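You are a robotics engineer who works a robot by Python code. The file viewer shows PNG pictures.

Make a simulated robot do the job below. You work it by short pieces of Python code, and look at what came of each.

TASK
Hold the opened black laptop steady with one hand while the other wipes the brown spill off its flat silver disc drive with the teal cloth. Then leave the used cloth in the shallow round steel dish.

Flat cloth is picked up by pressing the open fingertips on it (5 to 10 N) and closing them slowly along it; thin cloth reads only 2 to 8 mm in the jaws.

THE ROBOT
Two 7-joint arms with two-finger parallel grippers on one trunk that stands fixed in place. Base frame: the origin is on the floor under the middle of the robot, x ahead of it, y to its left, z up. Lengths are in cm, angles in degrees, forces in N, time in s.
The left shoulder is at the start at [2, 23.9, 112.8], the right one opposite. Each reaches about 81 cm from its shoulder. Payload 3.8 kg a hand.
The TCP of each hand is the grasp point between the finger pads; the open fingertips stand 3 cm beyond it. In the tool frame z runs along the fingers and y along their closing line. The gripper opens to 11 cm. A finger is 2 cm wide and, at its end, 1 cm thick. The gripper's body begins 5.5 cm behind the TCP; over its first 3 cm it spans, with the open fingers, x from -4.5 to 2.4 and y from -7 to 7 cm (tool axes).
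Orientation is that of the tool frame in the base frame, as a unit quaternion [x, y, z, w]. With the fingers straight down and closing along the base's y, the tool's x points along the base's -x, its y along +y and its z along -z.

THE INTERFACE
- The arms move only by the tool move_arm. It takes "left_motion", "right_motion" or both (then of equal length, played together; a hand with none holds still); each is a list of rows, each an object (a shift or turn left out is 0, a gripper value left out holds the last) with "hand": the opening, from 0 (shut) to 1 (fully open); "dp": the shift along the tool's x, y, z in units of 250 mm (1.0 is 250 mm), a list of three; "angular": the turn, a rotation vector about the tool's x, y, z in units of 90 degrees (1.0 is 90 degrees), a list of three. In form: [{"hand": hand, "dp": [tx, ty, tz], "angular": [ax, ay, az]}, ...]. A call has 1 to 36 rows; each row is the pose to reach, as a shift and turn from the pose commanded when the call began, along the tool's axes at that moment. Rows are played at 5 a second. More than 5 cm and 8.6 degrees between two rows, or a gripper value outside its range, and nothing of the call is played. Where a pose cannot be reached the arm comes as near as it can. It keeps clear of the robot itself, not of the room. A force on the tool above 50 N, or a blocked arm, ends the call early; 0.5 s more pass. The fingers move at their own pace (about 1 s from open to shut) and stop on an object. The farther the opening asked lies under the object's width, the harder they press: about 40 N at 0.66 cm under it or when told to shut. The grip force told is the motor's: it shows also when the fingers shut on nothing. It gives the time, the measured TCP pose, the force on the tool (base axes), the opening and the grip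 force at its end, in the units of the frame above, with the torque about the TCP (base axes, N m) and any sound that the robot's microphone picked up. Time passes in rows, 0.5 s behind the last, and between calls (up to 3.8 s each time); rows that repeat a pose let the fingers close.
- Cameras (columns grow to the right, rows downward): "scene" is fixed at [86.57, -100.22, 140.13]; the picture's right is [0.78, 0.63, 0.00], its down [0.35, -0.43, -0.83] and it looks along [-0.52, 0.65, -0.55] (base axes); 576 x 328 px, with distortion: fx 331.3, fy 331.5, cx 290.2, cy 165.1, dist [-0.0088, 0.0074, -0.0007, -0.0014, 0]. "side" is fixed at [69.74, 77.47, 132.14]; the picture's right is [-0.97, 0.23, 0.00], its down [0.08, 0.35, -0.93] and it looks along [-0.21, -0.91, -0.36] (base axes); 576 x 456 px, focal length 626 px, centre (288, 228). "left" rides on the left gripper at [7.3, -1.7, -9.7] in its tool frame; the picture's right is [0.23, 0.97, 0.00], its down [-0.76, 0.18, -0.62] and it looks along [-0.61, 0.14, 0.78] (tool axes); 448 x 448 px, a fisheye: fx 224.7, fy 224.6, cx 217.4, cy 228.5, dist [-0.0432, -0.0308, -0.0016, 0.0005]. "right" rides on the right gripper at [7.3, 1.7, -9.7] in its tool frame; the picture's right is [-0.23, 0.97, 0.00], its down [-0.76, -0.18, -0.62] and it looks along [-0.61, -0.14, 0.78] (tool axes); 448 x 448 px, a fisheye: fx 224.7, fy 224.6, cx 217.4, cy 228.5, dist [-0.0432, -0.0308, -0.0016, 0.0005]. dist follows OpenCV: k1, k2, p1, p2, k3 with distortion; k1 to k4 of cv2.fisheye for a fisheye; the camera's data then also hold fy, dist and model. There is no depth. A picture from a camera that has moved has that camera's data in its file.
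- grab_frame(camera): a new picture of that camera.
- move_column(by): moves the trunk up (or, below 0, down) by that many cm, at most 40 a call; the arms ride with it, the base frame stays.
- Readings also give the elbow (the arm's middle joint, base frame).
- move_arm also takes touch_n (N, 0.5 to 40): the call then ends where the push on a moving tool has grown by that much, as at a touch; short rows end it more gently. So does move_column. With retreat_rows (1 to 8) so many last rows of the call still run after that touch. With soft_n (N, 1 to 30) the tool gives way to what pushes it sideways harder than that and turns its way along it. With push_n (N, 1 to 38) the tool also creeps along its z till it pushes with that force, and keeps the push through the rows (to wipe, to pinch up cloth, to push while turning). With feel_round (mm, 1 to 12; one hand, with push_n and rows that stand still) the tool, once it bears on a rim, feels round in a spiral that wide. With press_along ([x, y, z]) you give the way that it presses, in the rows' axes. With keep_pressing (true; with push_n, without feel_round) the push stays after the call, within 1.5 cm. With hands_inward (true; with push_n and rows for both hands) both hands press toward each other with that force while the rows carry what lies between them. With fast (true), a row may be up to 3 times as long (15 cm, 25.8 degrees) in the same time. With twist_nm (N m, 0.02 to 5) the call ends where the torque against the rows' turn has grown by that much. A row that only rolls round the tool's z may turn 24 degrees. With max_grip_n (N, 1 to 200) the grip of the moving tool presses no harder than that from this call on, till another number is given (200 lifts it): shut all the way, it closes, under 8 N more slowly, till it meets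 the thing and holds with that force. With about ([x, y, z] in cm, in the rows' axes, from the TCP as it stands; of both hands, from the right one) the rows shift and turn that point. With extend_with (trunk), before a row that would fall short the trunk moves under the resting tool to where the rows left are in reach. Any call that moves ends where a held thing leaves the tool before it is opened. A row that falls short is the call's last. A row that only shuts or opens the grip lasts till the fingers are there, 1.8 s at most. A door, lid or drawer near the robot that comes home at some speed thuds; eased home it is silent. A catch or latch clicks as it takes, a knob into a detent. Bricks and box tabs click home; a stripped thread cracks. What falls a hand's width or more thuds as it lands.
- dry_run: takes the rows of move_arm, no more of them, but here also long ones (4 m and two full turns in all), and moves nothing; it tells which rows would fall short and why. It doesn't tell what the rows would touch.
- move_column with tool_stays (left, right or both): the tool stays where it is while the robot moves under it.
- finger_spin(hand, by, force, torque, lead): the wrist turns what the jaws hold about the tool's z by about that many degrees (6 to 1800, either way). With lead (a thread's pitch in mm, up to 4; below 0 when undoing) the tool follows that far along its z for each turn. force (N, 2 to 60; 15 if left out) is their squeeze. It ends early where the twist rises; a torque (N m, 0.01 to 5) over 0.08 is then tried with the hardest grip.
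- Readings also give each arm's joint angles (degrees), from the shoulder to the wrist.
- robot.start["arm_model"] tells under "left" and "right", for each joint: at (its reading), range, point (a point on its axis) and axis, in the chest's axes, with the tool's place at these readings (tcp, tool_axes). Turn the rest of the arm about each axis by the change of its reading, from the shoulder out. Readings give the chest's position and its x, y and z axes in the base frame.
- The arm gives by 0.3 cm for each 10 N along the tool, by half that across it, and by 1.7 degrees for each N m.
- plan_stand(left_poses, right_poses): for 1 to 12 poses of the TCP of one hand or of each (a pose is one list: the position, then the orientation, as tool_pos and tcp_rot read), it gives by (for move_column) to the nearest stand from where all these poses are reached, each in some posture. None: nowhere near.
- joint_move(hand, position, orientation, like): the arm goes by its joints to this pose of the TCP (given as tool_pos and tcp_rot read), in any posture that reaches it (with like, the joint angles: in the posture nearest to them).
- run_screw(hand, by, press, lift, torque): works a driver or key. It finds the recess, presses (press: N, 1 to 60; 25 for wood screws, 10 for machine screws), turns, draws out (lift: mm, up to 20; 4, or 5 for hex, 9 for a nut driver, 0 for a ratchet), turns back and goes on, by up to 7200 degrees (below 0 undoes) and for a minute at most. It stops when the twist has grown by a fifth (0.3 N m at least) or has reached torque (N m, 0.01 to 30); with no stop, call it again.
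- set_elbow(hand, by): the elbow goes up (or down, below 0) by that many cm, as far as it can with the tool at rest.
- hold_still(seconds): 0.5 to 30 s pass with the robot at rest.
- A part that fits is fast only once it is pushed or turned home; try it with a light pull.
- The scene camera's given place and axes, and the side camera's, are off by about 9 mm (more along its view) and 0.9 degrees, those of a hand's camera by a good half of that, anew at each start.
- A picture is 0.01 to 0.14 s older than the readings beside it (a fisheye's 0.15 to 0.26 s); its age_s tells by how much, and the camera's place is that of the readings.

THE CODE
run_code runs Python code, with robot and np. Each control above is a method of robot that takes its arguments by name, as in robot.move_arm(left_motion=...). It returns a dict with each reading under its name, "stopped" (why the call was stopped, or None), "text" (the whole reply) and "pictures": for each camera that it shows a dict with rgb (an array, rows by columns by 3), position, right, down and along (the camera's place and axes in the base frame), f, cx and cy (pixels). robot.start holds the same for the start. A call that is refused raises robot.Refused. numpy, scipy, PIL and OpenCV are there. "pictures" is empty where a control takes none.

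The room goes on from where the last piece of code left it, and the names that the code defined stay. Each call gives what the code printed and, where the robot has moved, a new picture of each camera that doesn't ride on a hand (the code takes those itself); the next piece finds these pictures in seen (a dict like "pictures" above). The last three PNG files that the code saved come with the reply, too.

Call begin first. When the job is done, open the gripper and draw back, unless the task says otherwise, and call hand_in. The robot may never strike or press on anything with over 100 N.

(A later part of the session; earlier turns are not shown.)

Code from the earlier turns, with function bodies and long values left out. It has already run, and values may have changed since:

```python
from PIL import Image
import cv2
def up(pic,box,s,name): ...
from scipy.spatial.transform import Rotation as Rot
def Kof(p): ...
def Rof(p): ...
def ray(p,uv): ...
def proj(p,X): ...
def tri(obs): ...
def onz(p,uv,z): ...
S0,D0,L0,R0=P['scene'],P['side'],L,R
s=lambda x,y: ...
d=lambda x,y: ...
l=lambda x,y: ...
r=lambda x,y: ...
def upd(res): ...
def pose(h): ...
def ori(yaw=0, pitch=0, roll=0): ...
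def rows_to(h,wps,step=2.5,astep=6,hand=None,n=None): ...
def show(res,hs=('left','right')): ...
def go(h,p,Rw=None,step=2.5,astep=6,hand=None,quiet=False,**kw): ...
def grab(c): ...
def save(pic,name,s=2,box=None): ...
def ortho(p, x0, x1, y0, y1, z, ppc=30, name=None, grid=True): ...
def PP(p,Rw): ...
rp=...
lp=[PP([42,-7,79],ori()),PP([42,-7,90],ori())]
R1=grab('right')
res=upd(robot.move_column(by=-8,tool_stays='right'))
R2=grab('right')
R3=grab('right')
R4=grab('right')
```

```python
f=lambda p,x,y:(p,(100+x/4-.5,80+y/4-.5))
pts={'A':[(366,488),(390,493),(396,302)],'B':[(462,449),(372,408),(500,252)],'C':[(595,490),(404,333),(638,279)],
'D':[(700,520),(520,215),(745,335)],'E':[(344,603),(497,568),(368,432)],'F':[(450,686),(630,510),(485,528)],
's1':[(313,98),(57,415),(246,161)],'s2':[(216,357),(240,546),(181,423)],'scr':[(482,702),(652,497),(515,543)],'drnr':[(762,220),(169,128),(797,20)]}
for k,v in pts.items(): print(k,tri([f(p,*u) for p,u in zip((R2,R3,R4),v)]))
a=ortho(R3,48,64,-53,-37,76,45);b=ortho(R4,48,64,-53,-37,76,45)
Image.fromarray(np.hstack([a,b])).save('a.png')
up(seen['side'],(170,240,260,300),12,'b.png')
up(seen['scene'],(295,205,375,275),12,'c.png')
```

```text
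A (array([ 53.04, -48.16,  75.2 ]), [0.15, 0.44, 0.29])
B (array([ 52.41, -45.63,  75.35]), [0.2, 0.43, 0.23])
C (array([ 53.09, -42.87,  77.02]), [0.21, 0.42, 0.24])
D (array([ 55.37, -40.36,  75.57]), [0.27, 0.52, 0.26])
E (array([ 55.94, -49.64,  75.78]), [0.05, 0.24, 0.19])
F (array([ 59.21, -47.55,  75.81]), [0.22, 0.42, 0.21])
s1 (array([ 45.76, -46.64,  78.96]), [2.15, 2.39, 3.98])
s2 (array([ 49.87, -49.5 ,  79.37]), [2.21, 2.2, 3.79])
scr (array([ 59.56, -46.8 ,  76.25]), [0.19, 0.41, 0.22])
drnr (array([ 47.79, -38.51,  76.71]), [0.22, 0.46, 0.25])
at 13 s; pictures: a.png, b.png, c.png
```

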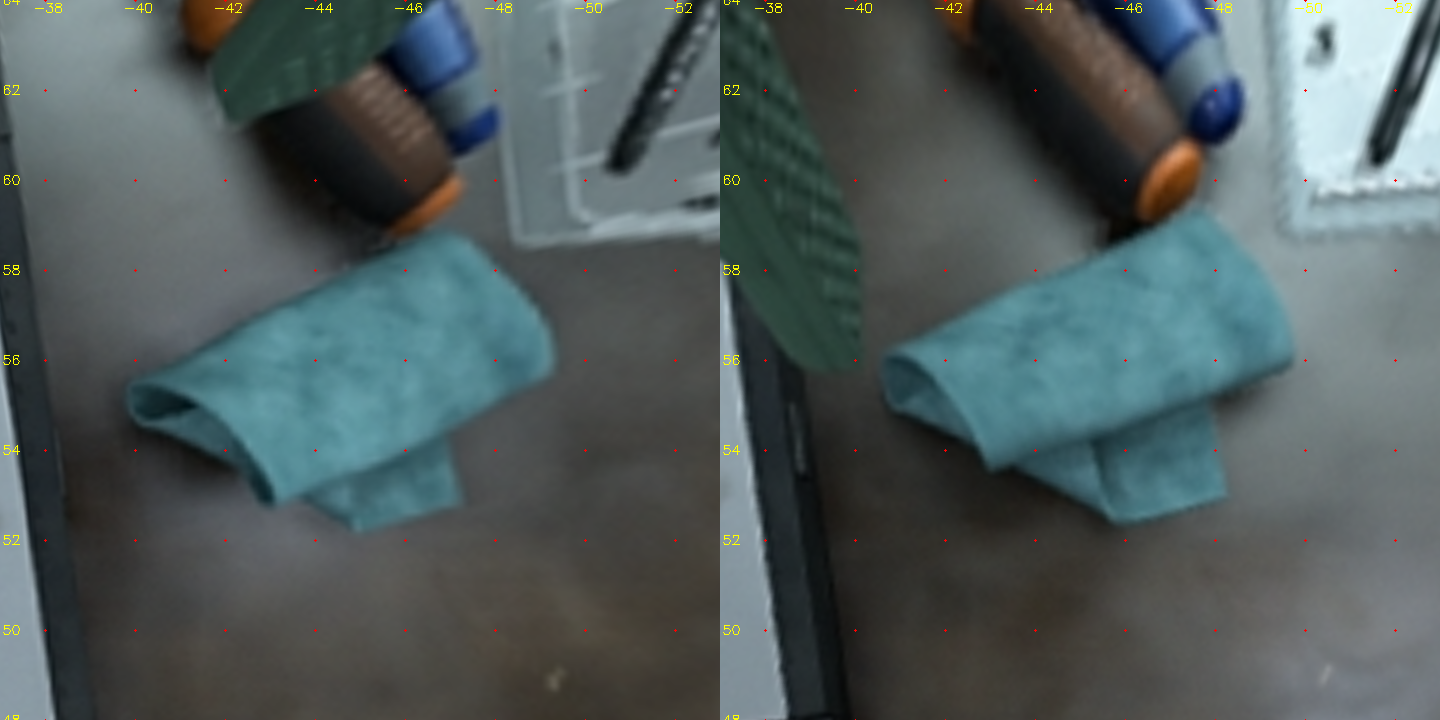

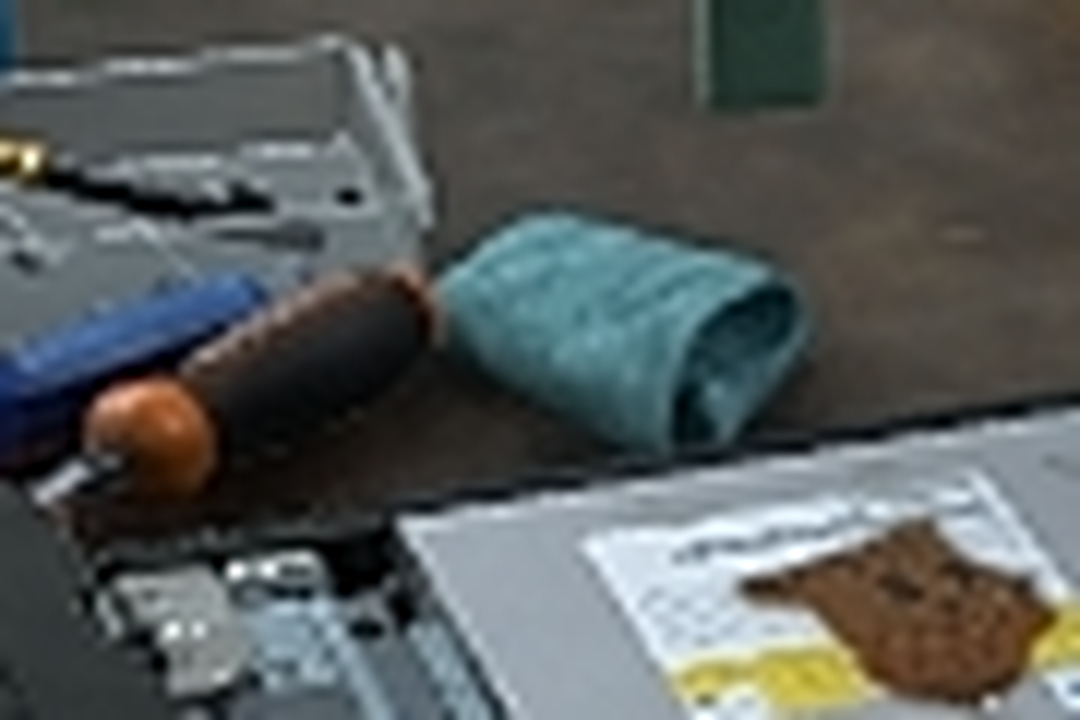

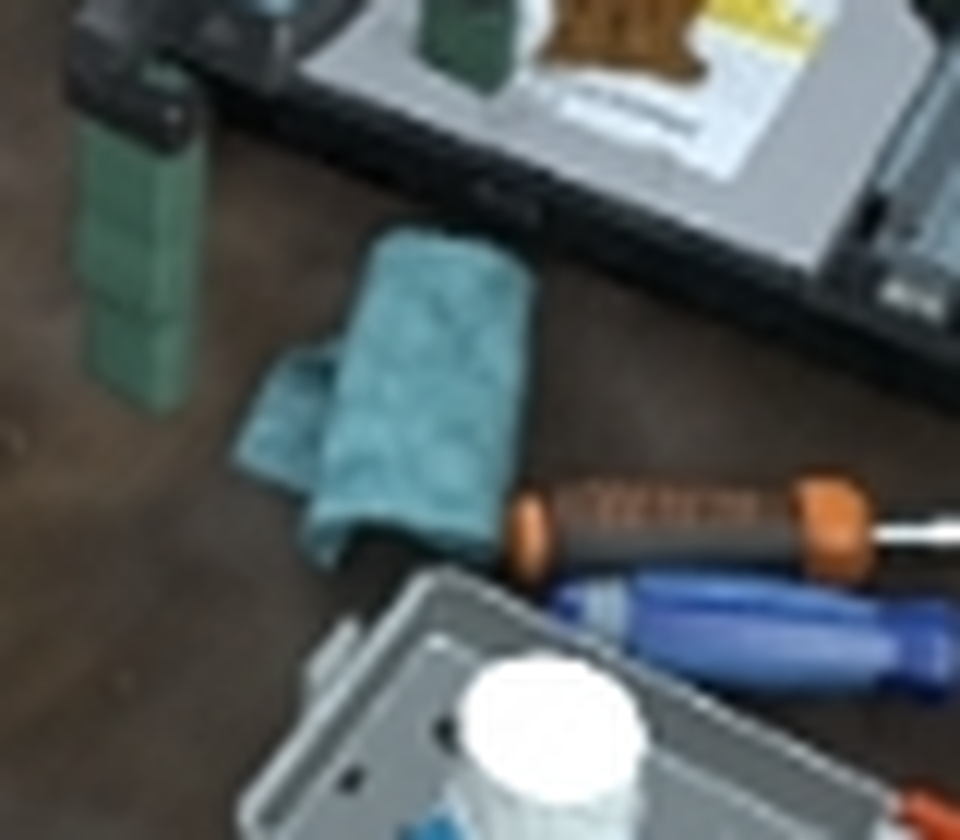

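```python
from scipy.optimize import least_squares
def fixcam(p,q):
    Rm=Rof(p); Rn=Rot.from_rotvec(q[:3]).as_matrix()@Rm
    return {**p,'right':Rn[0],'down':Rn[1],'along':Rn[2],'position':np.array(p['position'])+Rm.T@q[3:6]}
# automatic matches through ortho pictures at z=76.7
views=[R0,R1,R2,R3,R4]
x0,x1,y0,y1,ppc=38,68,-58,-22,16
O=[cv2.cvtColor(ortho(v,x0,x1,y0,y1,76.7,ppc,grid=False),cv2.COLOR_RGB2GRAY) for v in views]
sift=cv2.SIFT_create(contrastThreshold=0.02)
KD=[sift.detectAndCompute(o,None) for o in O]
def touv(v,pt): return proj(v,[x1-(pt[1]+.5)/ppc,y1-(pt[0]+.5)/ppc,76.7])[0]
pairs=[]
for i in range(5):
  for j in range(i+1,5):
    m=cv2.BFMatcher().knnMatch(KD[i][1],KD[j][1],k=2); n=0
    for a,b in m:
        pa=KD[i][0][a.queryIdx].pt;pb=KD[j][0][a.trainIdx].pt
        if a.distance<.75*b.distance and np.hypot(pa[0]-pb[0],pa[1]-pb[1])<2.2*ppc:
            ua,ub=touv(views[i],pa),touv(views[j],pb)
            if np.linalg.norm(ua-ub)>12: pairs.append((i,ua,j,ub)); n+=1
    print(i,j,n,end='; ')
for k,v in pts.items():
    if k in('s1','s2'): continue
    u=[np.array(f(None,*a)[1]) for a in v]
    pairs+= [(2,u[0],3,u[1]),(4,u[2],3,u[1])]
def resid(q):
    V=[fixcam(v,q) for v in views]; out=[]
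    for i,ua,j,ub in pairs:
        o1,d1=ray(V[i],ua);o2,d2=ray(V[j],ub); n=np.cross(d1,d2); n/=np.linalg.norm(n)
        out.append((o1-o2)@n/0.06)
    return np.r_[out,q[:3]/0.009,q[3:]/0.4]
sol=least_squares(resid,np.zeros(6),loss='soft_l1'); qR=sol.x
print('\n',np.degrees(qR[:3]),qR[3:],np.median(abs(resid(np.zeros(6))))*.06,np.median(abs(resid(qR)))*.06)
p,Rw=pose('right')
for y in(-6.5,-5.5,5.5,6.5):
  for x in(1,-1):
    X=p+Rw.apply([x,y,3]); print(x,y,((proj(R4,X)[0]+.5-[100,80])*4).round(),((proj(fixcam(R4,qR),X)[0]+.5-[100,80])*4).round())
for k,v in pts.items(): print(k,tri([f(fixcam(p,qR),*u) for p,u in zip((R2,R3,R4),v)]))
print('speck',tri([f(fixcam(R2,qR),313,98),f(fixcam(R4,qR),246,161)]),tri([f(fixcam(R2,qR),216,357),f(fixcam(R3,qR),57,415),f(fixcam(R4,qR),246,161)]))
```

```text
0 1 18; 0 2 16; 0 3 8; 0 4 11; 1 2 159; 1 3 38; 1 4 168; 2 3 21; 2 4 84; 3 4 60; 
 [-0.11760389 -1.18697369 -1.05063388] [ 0.0882974  -0.08191325  0.02669688] 0.10002462717572333 0.03544632736072853
1 -6.5 [ 96. 501.] [ 71. 514.]
-1 -6.5 [141. 587.] [118. 600.]
1 -5.5 [142. 488.] [117. 501.]
-1 -5.5 [186. 578.] [163. 589.]
1 5.5 [791. 354.] [764. 355.]
-1 5.5 [796. 460.] [772. 461.]
1 6.5 [848. 346.] [822. 346.]
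-1 6.5 [850. 452.] [825. 451.]
A (array([ 53.38, -47.76,  74.79]), [0.02, 0.01, 0.03])
B (array([ 52.74, -45.2 ,  75.02]), [0.03, 0.01, 0.03])
C (array([ 53.39, -42.44,  76.83]), [0.06, 0.04, 0.06])
D (array([ 55.69, -39.88,  75.49]), [0.09, 0.1, 0.03])
E (array([ 56.28, -49.27,  75.44]), [0.13, 0.18, 0.06])
F (array([ 59.57, -47.15,  75.58]), [0.07, 0.01, 0.06])
s1 (array([ 45.92, -46.49,  77.89]), [2.28, 2.05, 3.88])
s2 (array([ 50.23, -49.48,  78.43]), [2.32, 1.89, 3.7])
scr (array([ 59.91, -46.4 ,  76.06]), [0.02, 0.01, 0.02])
drnr (array([ 48.05, -38.02,  76.54]), [0.03, 0.01, 0.03])
speck (array([ 41.46, -36.01, 132.91]), [1.32, 1.32]) (array([ 47.25, -46.88,  79.74]), [1.28, 3.42, 2.28])
at 13 s; pictures: none, as the robot has not moved
```

```python
R0,R1,R2,R3,R4=[fixcam(v,qR) for v in views]
def grabR(): return fixcam(grab('right'),qR)
print('speck',tri([f(R2,216,357),f(R3,240,546),f(R4,246,161)]),tri([f(R2,313,98),f(R3,57,415)]))
a=ortho(R3,48,64,-53,-37,76,45);b=ortho(R4,48,64,-53,-37,76,45)
Image.fromarray(np.hstack([a,b])).save('a.png')
ortho(R1,44,62,-40,-22,76.55,45,'b.png')
print(robot.dry_run(left_motion=rows_to('left',[([43,-7,90],ori())]))['text'])
go('left',[43,-7,90],ori())
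robot.hold_still(seconds=0.5)
L1=grab('left'); save(L1,'c.png',2)
```

```text
speck (array([ 49.18, -50.23,  74.31]), [0.04, 0.03, 0.02]) (array([ 43.98, -46.27,  74.24]), [0.03, 0.03])
every row is in reach
t 15.2 stopped: None
  left [42.89, -6.98, 90.11] [-0.001, 1.0, 0.0, 0.001] F [1.1, -0.1, 0.1] T [-0.02, -0.01, -0.01] gap 11.01 0.2 elbow [33.86, 21.7, 108.34] J [96.0, 1.3, -90.0, 79.8, 95.9, -91.2, 78.7]
   ["left joints allow a turn about the tool's z of: [250.0, -90.0]"]
at 16 s; pictures: scene, side, a.png, b.png, c.png
```

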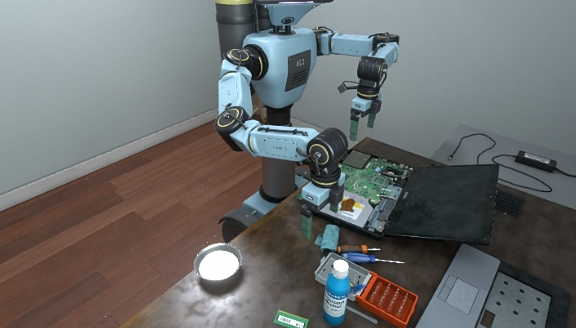

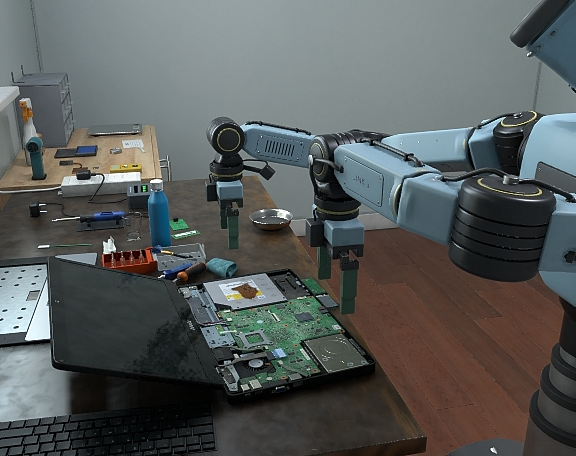

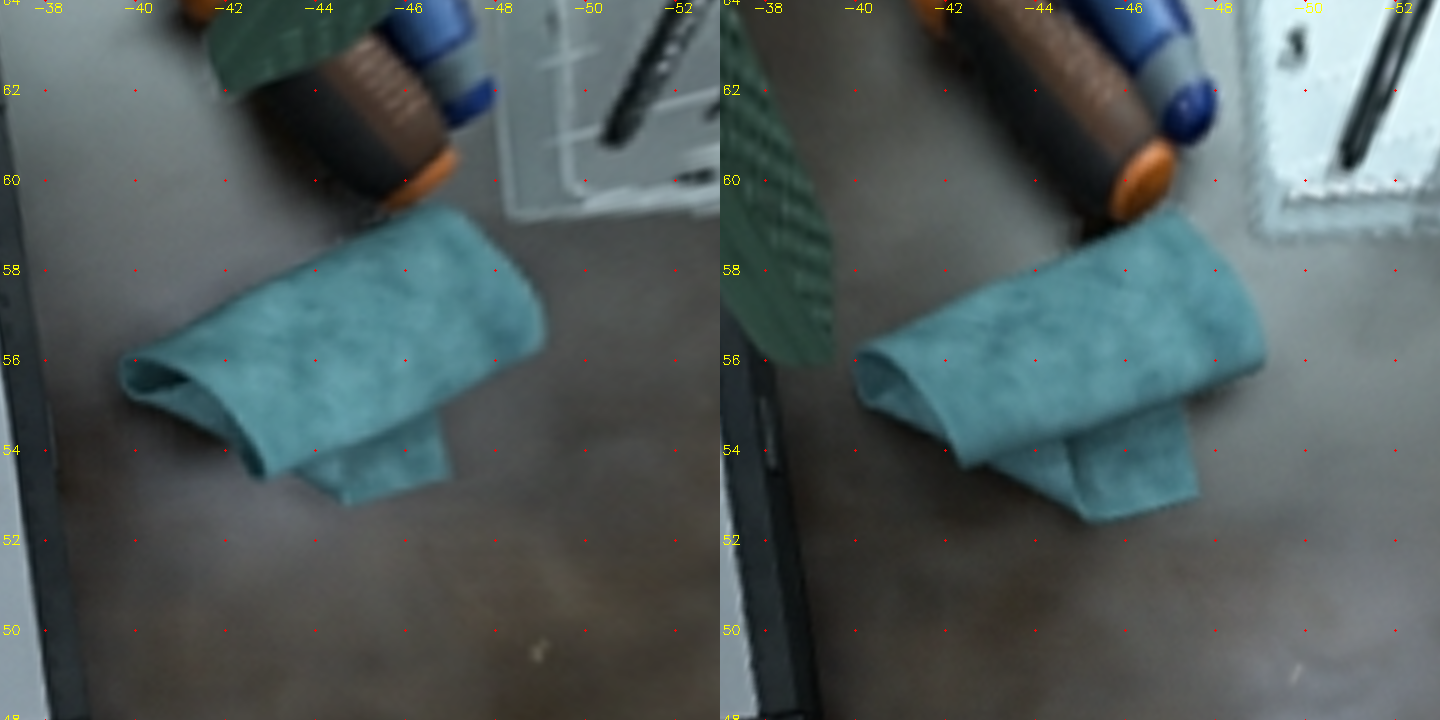

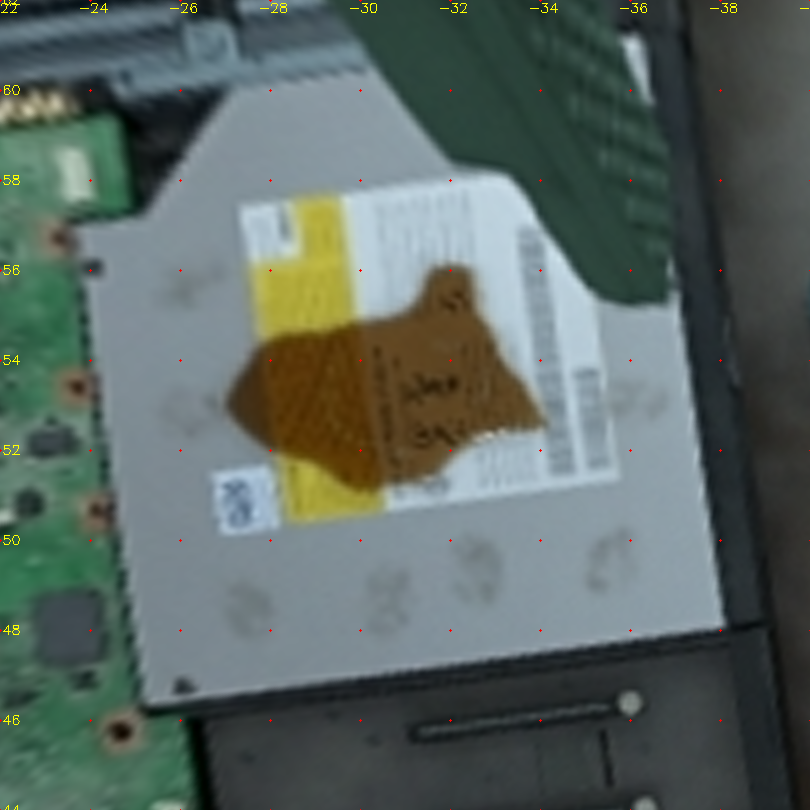

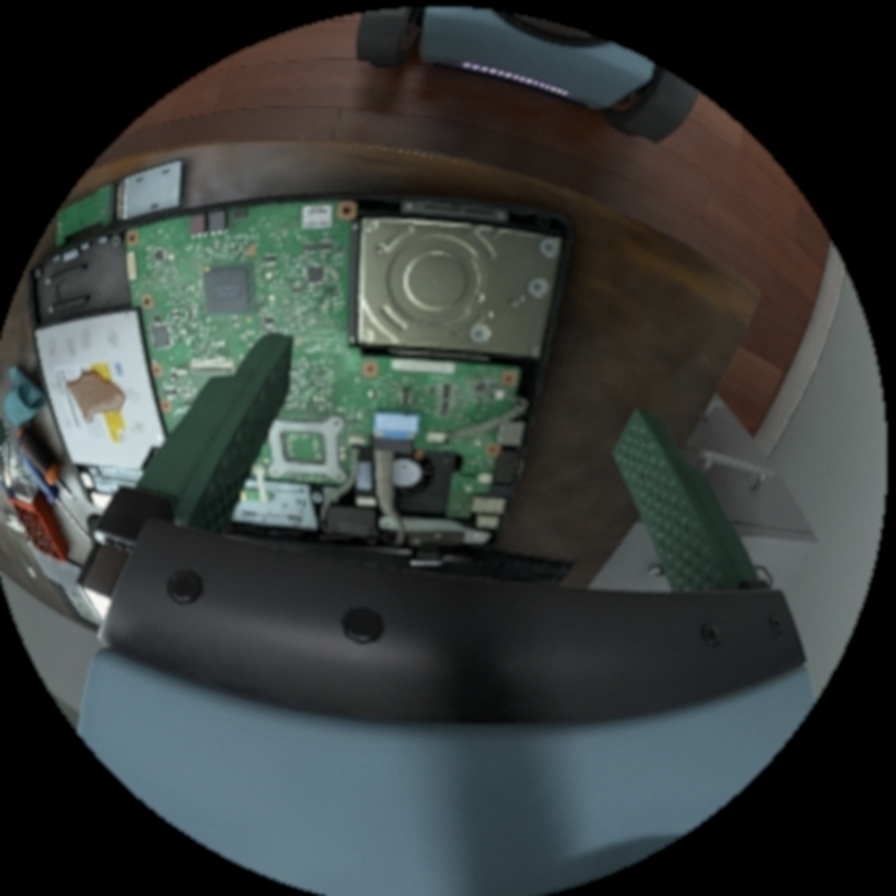

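```python
go('left',[46,-3,85],ori(0))
robot.hold_still(seconds=0.5)
L2=grab('left')
go('left',[41,-4,85],ori(-60))
robot.hold_still(seconds=0.5)
L3=grab('left')
def calib(views,box,z,ppc=16):
    x0,x1,y0,y1=box
    O=[cv2.cvtColor(ortho(v,x0,x1,y0,y1,z,ppc,grid=False),cv2.COLOR_RGB2GRAY) for v in views]
    KD=[sift.detectAndCompute(o,None) for o in O]
    tu=lambda v,pt: proj(v,[x1-(pt[1]+.5)/ppc,y1-(pt[0]+.5)/ppc,z])[0]
    pairs=[]
    for i in range(len(views)):
      for j in range(i+1,len(views)):
        n=0
        for a,b in cv2.BFMatcher().knnMatch(KD[i][1],KD[j][1],k=2):
            pa=KD[i][0][a.queryIdx].pt;pb=KD[j][0][a.trainIdx].pt
            if a.distance<.75*b.distance and np.hypot(pa[0]-pb[0],pa[1]-pb[1])<2.2*ppc:
                ua,ub=tu(views[i],pa),tu(views[j],pb)
                if np.linalg.norm(ua-ub)>12: pairs.append((i,ua,j,ub)); n+=1
        print(i,j,n,end='; ')
    def resid(q):
        V=[fixcam(v,q) for v in views]; out=[]
        for i,ua,j,ub in pairs:
            o1,d1=ray(V[i],ua);o2,d2=ray(V[j],ub); n=np.cross(d1,d2); n/=np.linalg.norm(n)
            out.append((o1-o2)@n/0.06)
        return np.r_[out,q[:3]/0.009,q[3:]/0.4]
    q=least_squares(resid,np.zeros(6),loss='soft_l1').x
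    print('\n',np.degrees(q[:3]),q[3:],np.median(abs(resid(np.zeros(6))))*.06,np.median(abs(resid(q)))*.06)
    return q
qL=calib([L0,L1,L2,L3],(34,62,-26,2),76.3)
L0,L1,L2,L3=[fixcam(v,qL) for v in (L0,L1,L2,L3)]
def grabL(): return fixcam(grab('left'),qL)
save(L2,'a.png',2);save(L3,'b.png',2)
Image.fromarray(np.hstack([ortho(v,34,58,-14,3,76.5,36) for v in (L1,L2,L3)])).save('c.png')
```

```text
t 16.6 stopped: None
  left [45.89, -3.02, 84.92] [-0.001, 1.0, 0.0, 0.0] F [0.5, -0.5, 0.4] T [0.04, -0.01, 0.0] gap 11.01 0.1 elbow [34.36, 24.69, 105.51] J [91.9, 6.5, -93.9, 79.4, 92.6, -86.7, 72.9]
   ["left joints allow a turn about the tool's z of: [240.0, -100.0]"]
t 19.8 stopped: None
  left [41.12, -3.99, 85.07] [0.502, 0.865, -0.002, -0.002] F [0.3, 0.4, 0.1] T [0.01, 0.01, -0.03] gap 11.01 0.1 elbow [34.48, 25.21, 105.64] J [90.9, 7.4, -93.4, 89.9, 91.2, -86.7, 22.2]
   ["left joints allow a turn about the tool's z of: [190.0, -150.0]"]
0 1 49; 0 2 17; 0 3 12; 1 2 116; 1 3 40; 2 3 71; 
 [-0.26853789 -0.04713988 -0.81417487] [-1.10818652  0.43166825  0.37756197] 0.23397164325320827 0.042005637928465366
at 20 s; pictures: scene, side, a.png, b.png, c.png
```

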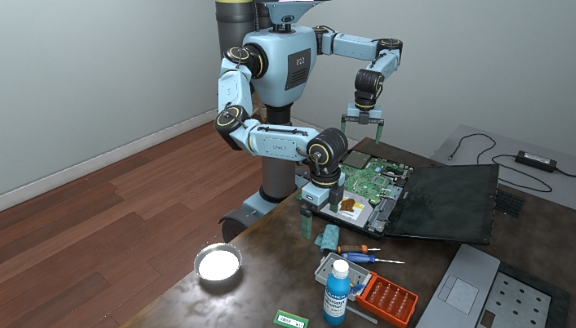

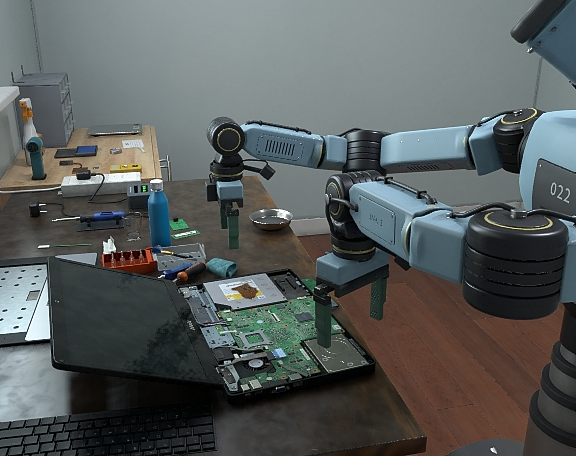

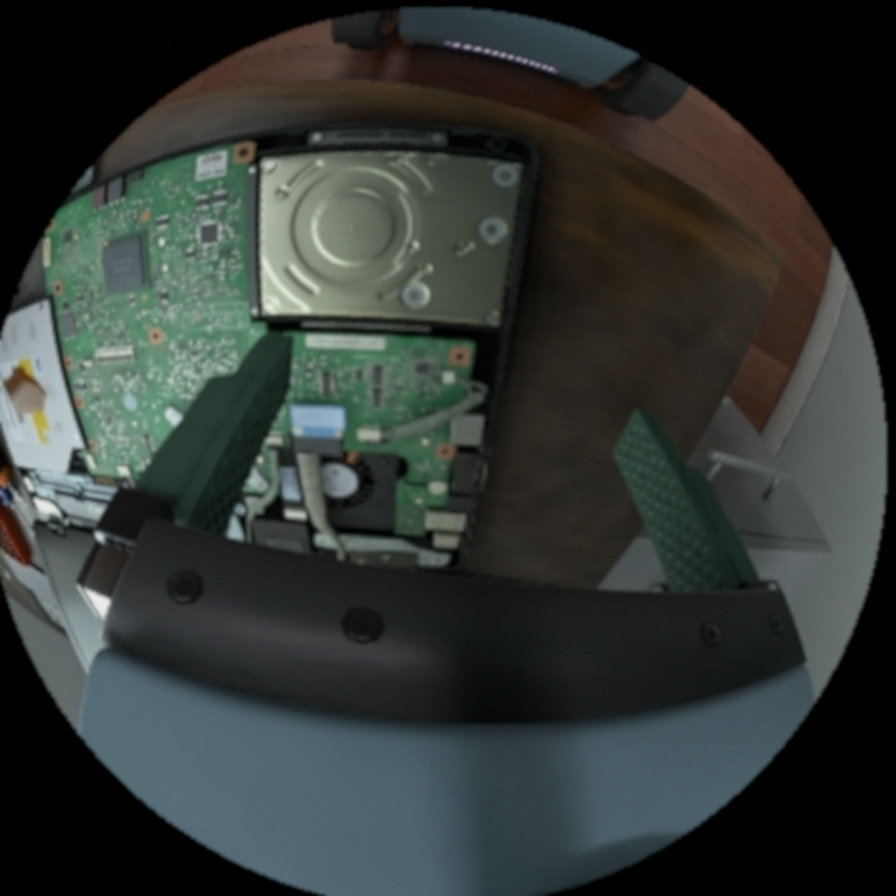

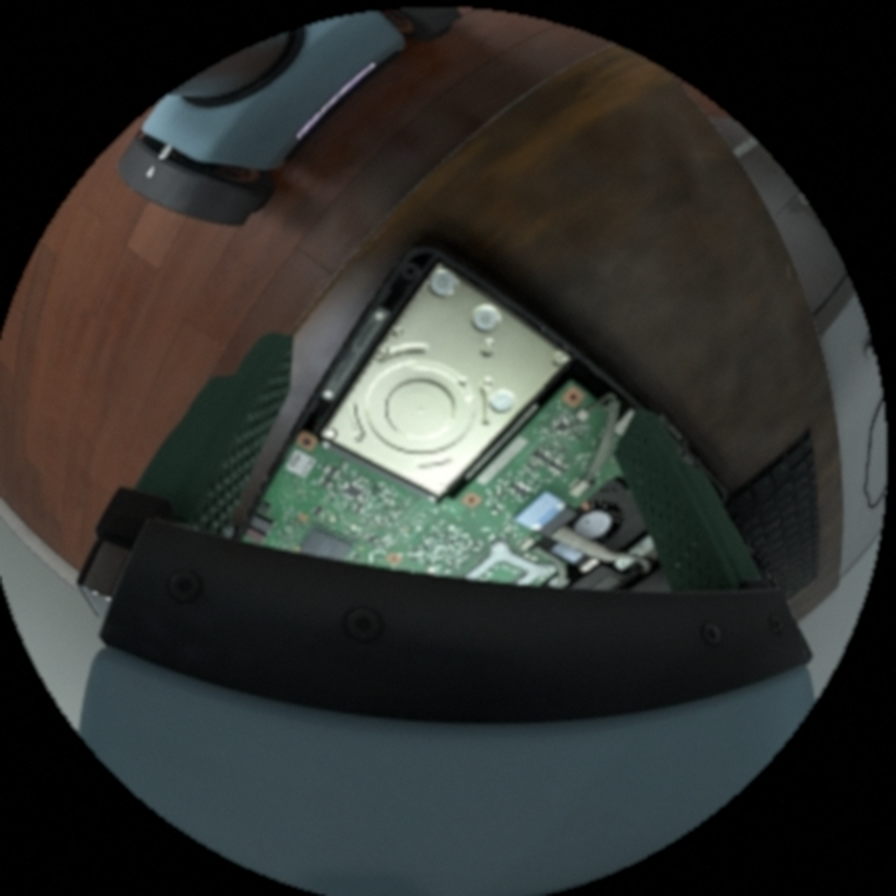

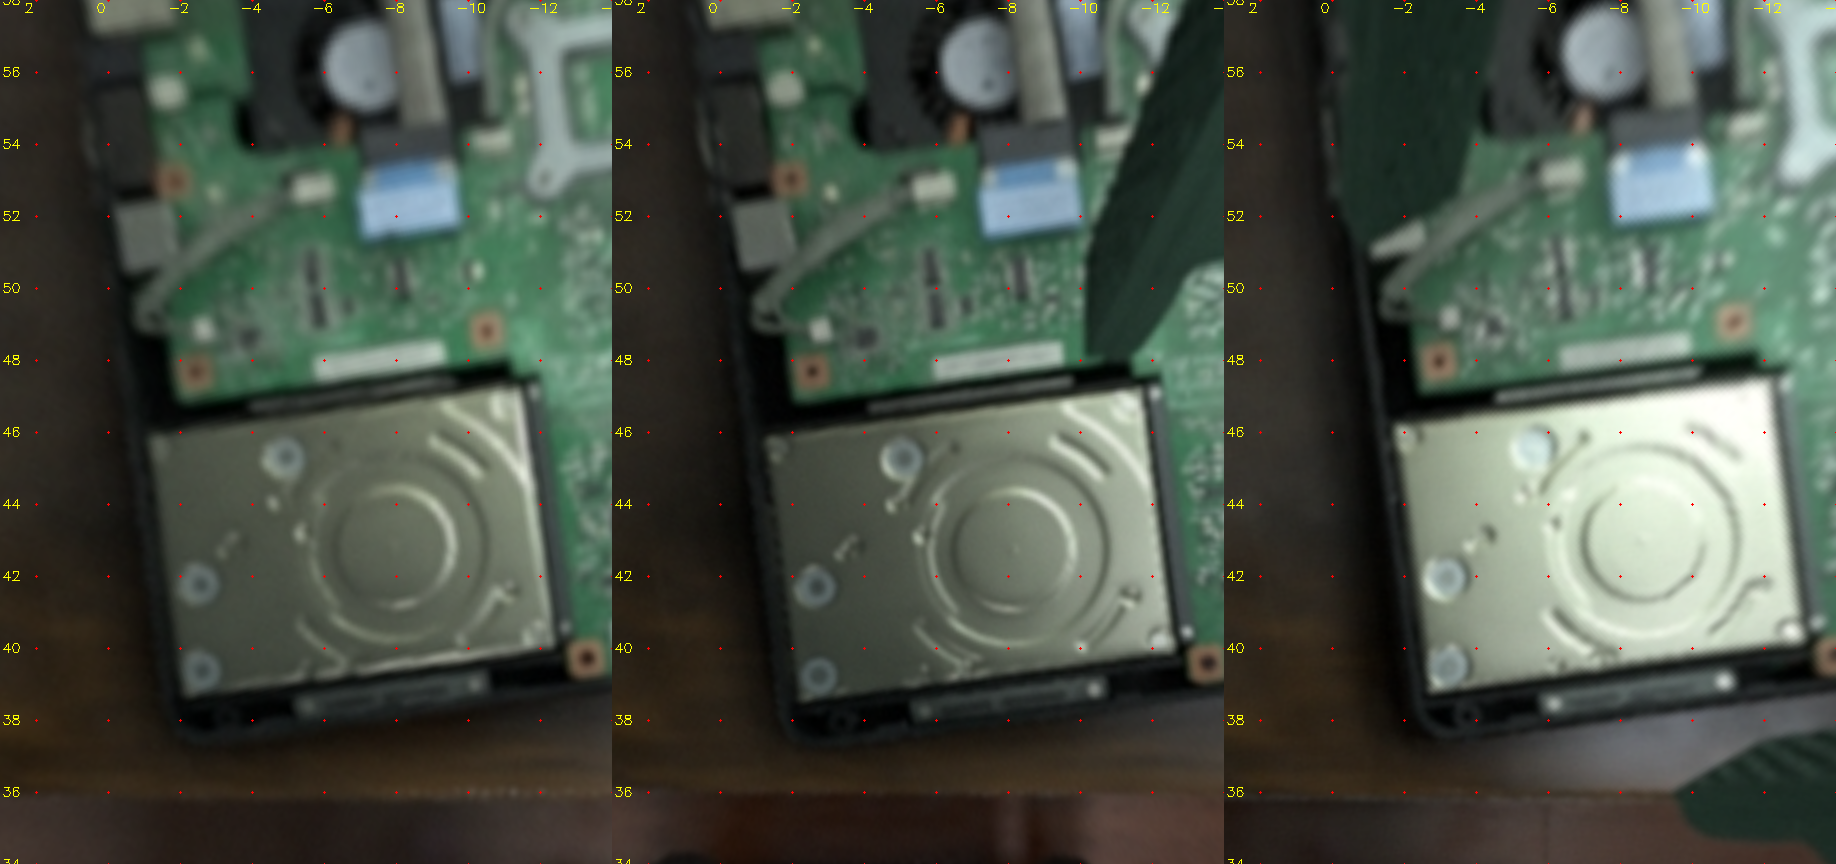

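```python
p,Rw=pose('left')
for y in(-6.5,-5.5,5.5):
  for x in(1,-1):
    X=p+Rw.apply([x,y,3]); print(x,y,((proj(L3,X)[0]+.5)*2).round())
g=lambda p,x,y:(p,(x/2-.5,y/2-.5))
print('hdd screw',tri([g(L1,537,287),g(L2,492,229),g(L3,486,318)]))
print('hdd centre',tri([g(L1,435,281),g(L2,353,227),g(L3,420,410)]))
print('rim corner',tri([g(L1,568,220),g(L2,533,141),g(L3,421,249)]))
go('right',[55.9,-44.4,84],ori(-65),hand=5.0/11)
go('right',[55.9,-44.4,81],ori(-65),step=1)
res=upd(robot.hold_still(seconds=0.5)); show(res,('right',))
R5=grabR(); save(R5,'a.png',4,(100,80,350,300))
im=ortho(R5,48,64,-53,-37,76,45)
p,Rw=pose('right'); gap=res['right_finger_gap']
for sgn in(1,-1):
    q=np.array([p+Rw.apply([x,sgn*y,3]) for x,y in((1,gap/2),(1,gap/2+1),(-1,gap/2+1),(-1,gap/2))])
    cv2.polylines(im,[np.int32(np.c_[(-37-q[:,1])*45,(64-q[:,0])*45])],True,(255,0,255),1)
Image.fromarray(im).save('b.png')
```

```text
1 -6.5 [273. 317.]
-1 -6.5 [270. 372.]
1 -5.5 [303. 320.]
-1 -5.5 [298. 376.]
1 5.5 [625. 389.]
-1 5.5 [603. 434.]
hdd screw (array([41.51, -2.92, 77.69]), [0.03, 0.04, 0.01])
hdd centre (array([42.5 , -8.06, 77.65]), [0.03, 0.05, 0.02])
rim corner (array([37.51, -2.47, 78.02]), [0.12, 0.1, 0.09])
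t 22.9 stopped: None
  right [55.78, -44.4, 84.26] [0.538, 0.843, -0.001, 0.001] F [-1.1, 0.6, 0.2] T [0.04, 0.02, 0.03] gap 5.01 0.0 elbow [26.96, -43.21, 96.9] J [66.2, 40.1, -40.1, 55.7, 54.8, -105.3, 67.7]
   ["right joints allow a turn about the tool's z of: [120.0, -240.0]"]
t 24.1 stopped: None
  right [55.98, -44.3, 80.96] [0.537, 0.843, 0.003, 0.001] F [0.2, -0.5, -0.5] T [0.01, 0.03, 0.01] gap 5.01 0.0 elbow [26.33, -42.77, 95.83] J [63.1, 39.5, -39.9, 54.4, 54.2, -101.4, 66.9]
   ["right joints allow a turn about the tool's z of: [110.0, -240.0]"]
t 24.6 stopped: None
  right [55.97, -44.3, 80.96] [0.537, 0.843, 0.003, 0.001] F [-0.3, -0.8, 0.5] T [0.02, -0.04, 0.0] gap 5.01 0.1 elbow [26.33, -42.77, 95.83] J [63.1, 39.5, -39.9, 54.5, 54.2, -101.4, 66.9]
at 25 s; pictures: scene, side, a.png, b.png
```

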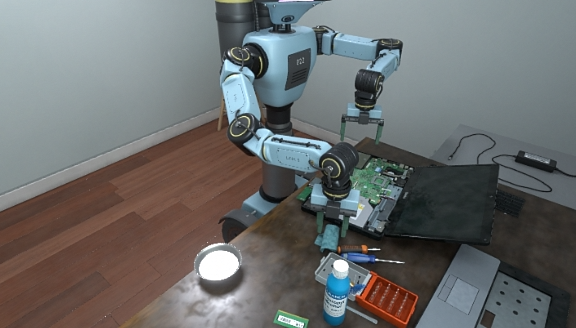

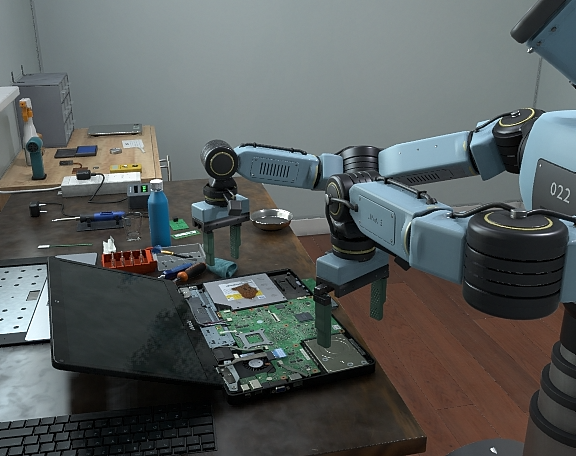

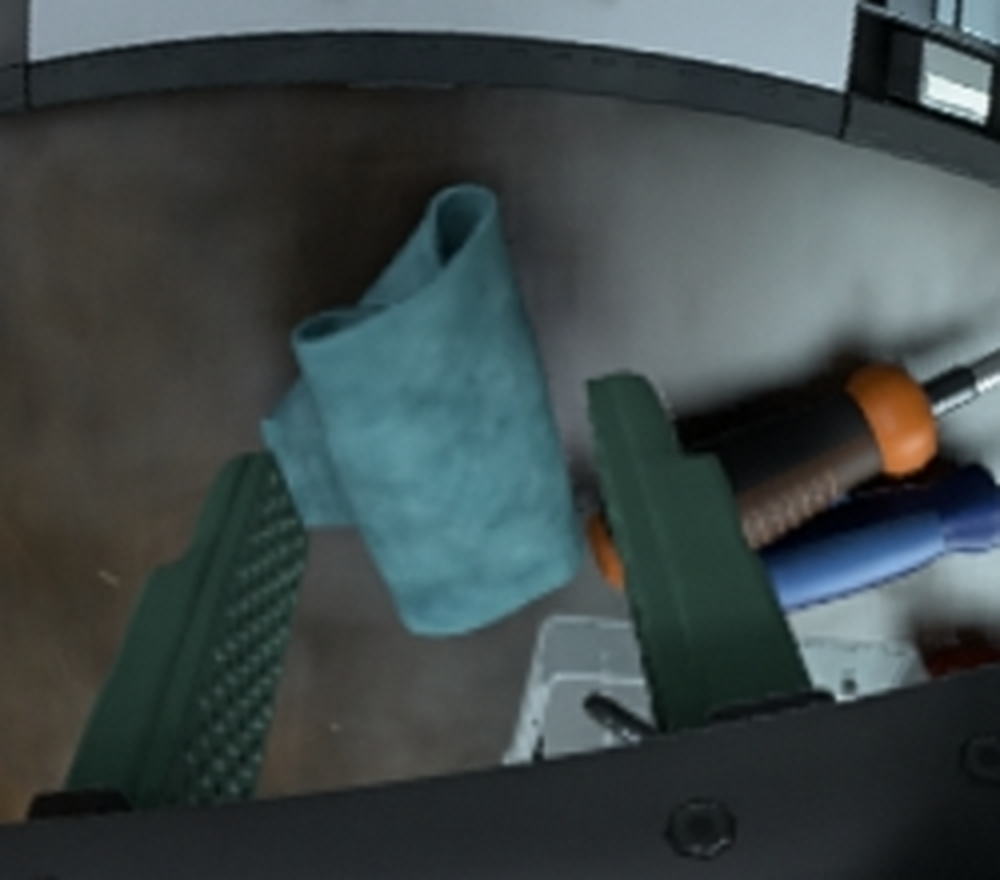

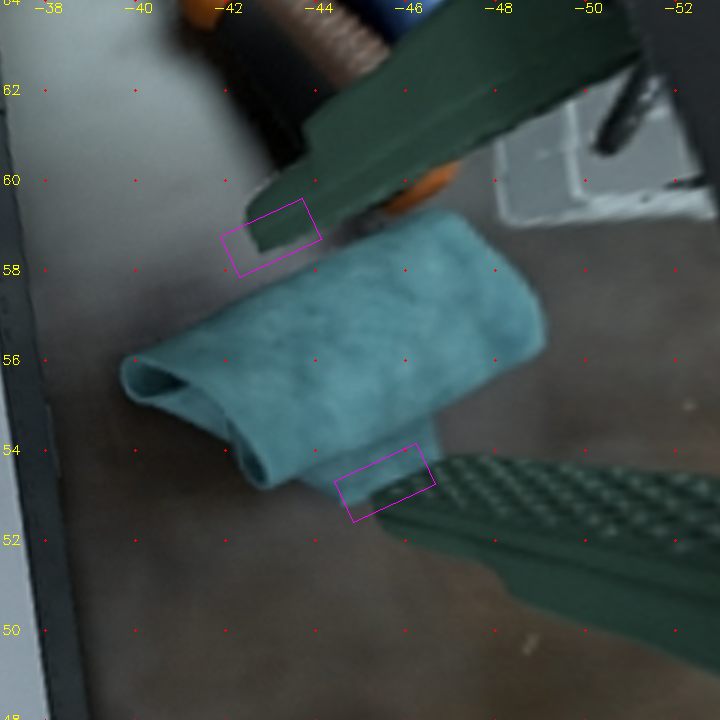

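```python
res=go('right',[55.9,-44.35,78.3],ori(-65),step=0.4,touch_n=3)
res=upd(robot.hold_still(seconds=0.5)); show(res,('right',))
R6=grabR(); save(R6,'a.png',4,(100,80,350,300))
save(grab('side'),'b.png',10,(170,220,270,300))
```

```text
t 26.4 stopped: None
  right [55.87, -44.56, 78.3] [0.537, 0.844, -0.002, 0.0] F [-0.6, 0.1, 1.0] T [0.01, 0.03, 0.01] gap 5.01 0.1 elbow [26.17, -42.86, 94.8] J [62.0, 39.4, -42.5, 52.4, 55.3, -97.8, 66.4]
   ["right joints allow a turn about the tool's z of: [110.0, -240.0]"]
t 26.9 stopped: None
  right [55.87, -44.54, 78.31] [0.537, 0.844, -0.002, 0.0] F [0.5, 0.4, 1.4] T [-0.01, 0.02, 0.0] gap 5.01 0.1 elbow [26.17, -42.86, 94.8] J [62.0, 39.4, -42.4, 52.4, 55.3, -97.8, 66.5]
at 27 s; pictures: scene, side, a.png, b.png
```

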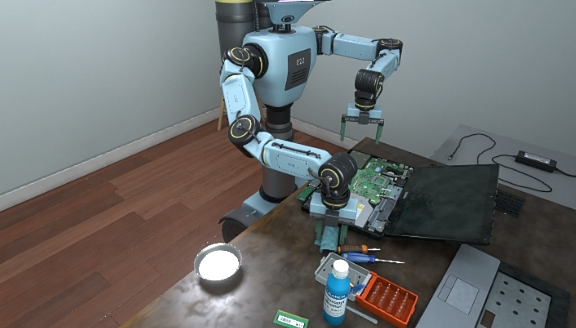

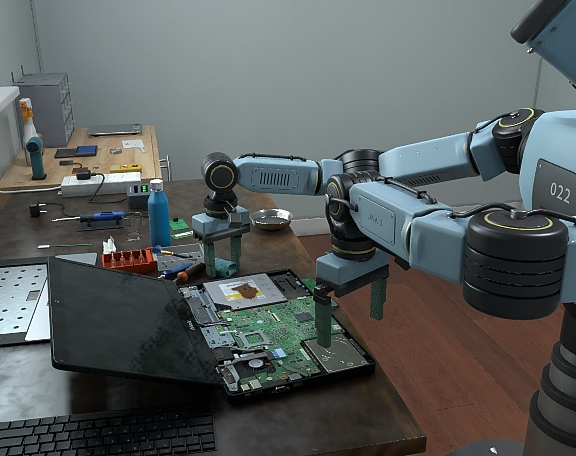

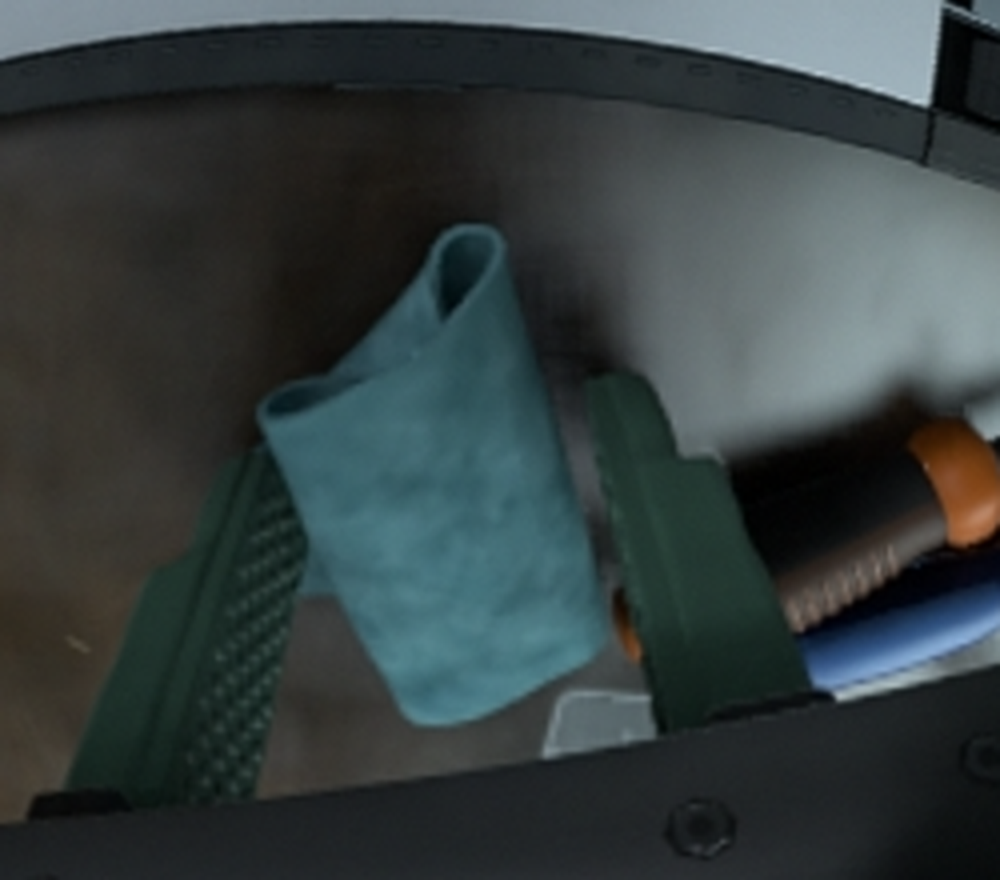

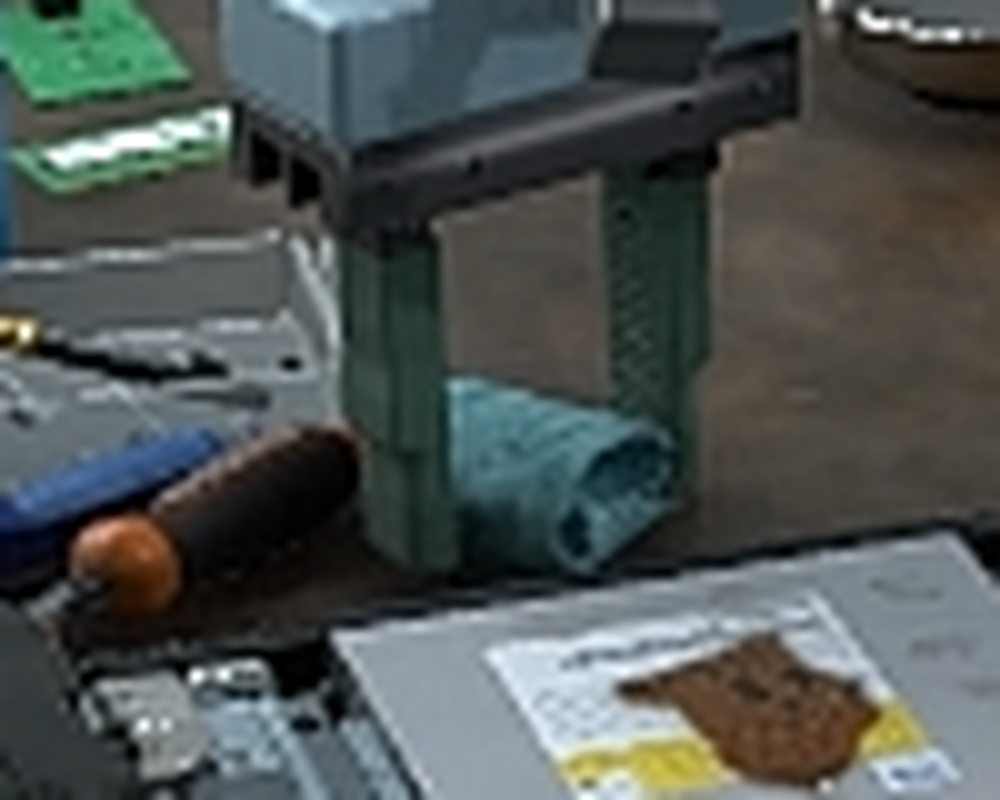

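```python
rows=[{'hand':v/11} for v in np.linspace(4.6,2.4,7)]+[{'hand':2.4/11}]*2
res=upd(robot.move_arm(right_motion=rows)); show(res,('right',))
R7=grabR(); save(R7,'a.png',4,(100,80,350,300))
save(grab('side'),'b.png',10,(170,220,270,300))
```

```text
t 29.3 stopped: None
  right [55.85, -44.53, 78.31] [0.537, 0.844, -0.002, 0.0] F [0.7, -0.5, 0.4] T [0.0, 0.0, 0.05] gap 2.3 0.1 elbow [26.17, -42.86, 94.8] J [62.0, 39.4, -42.4, 52.4, 55.2, -97.9, 66.5]
   ["right joints allow a turn about the tool's z of: [110.0, -240.0]"]
at 29 s; pictures: scene, side, a.png, b.png
```

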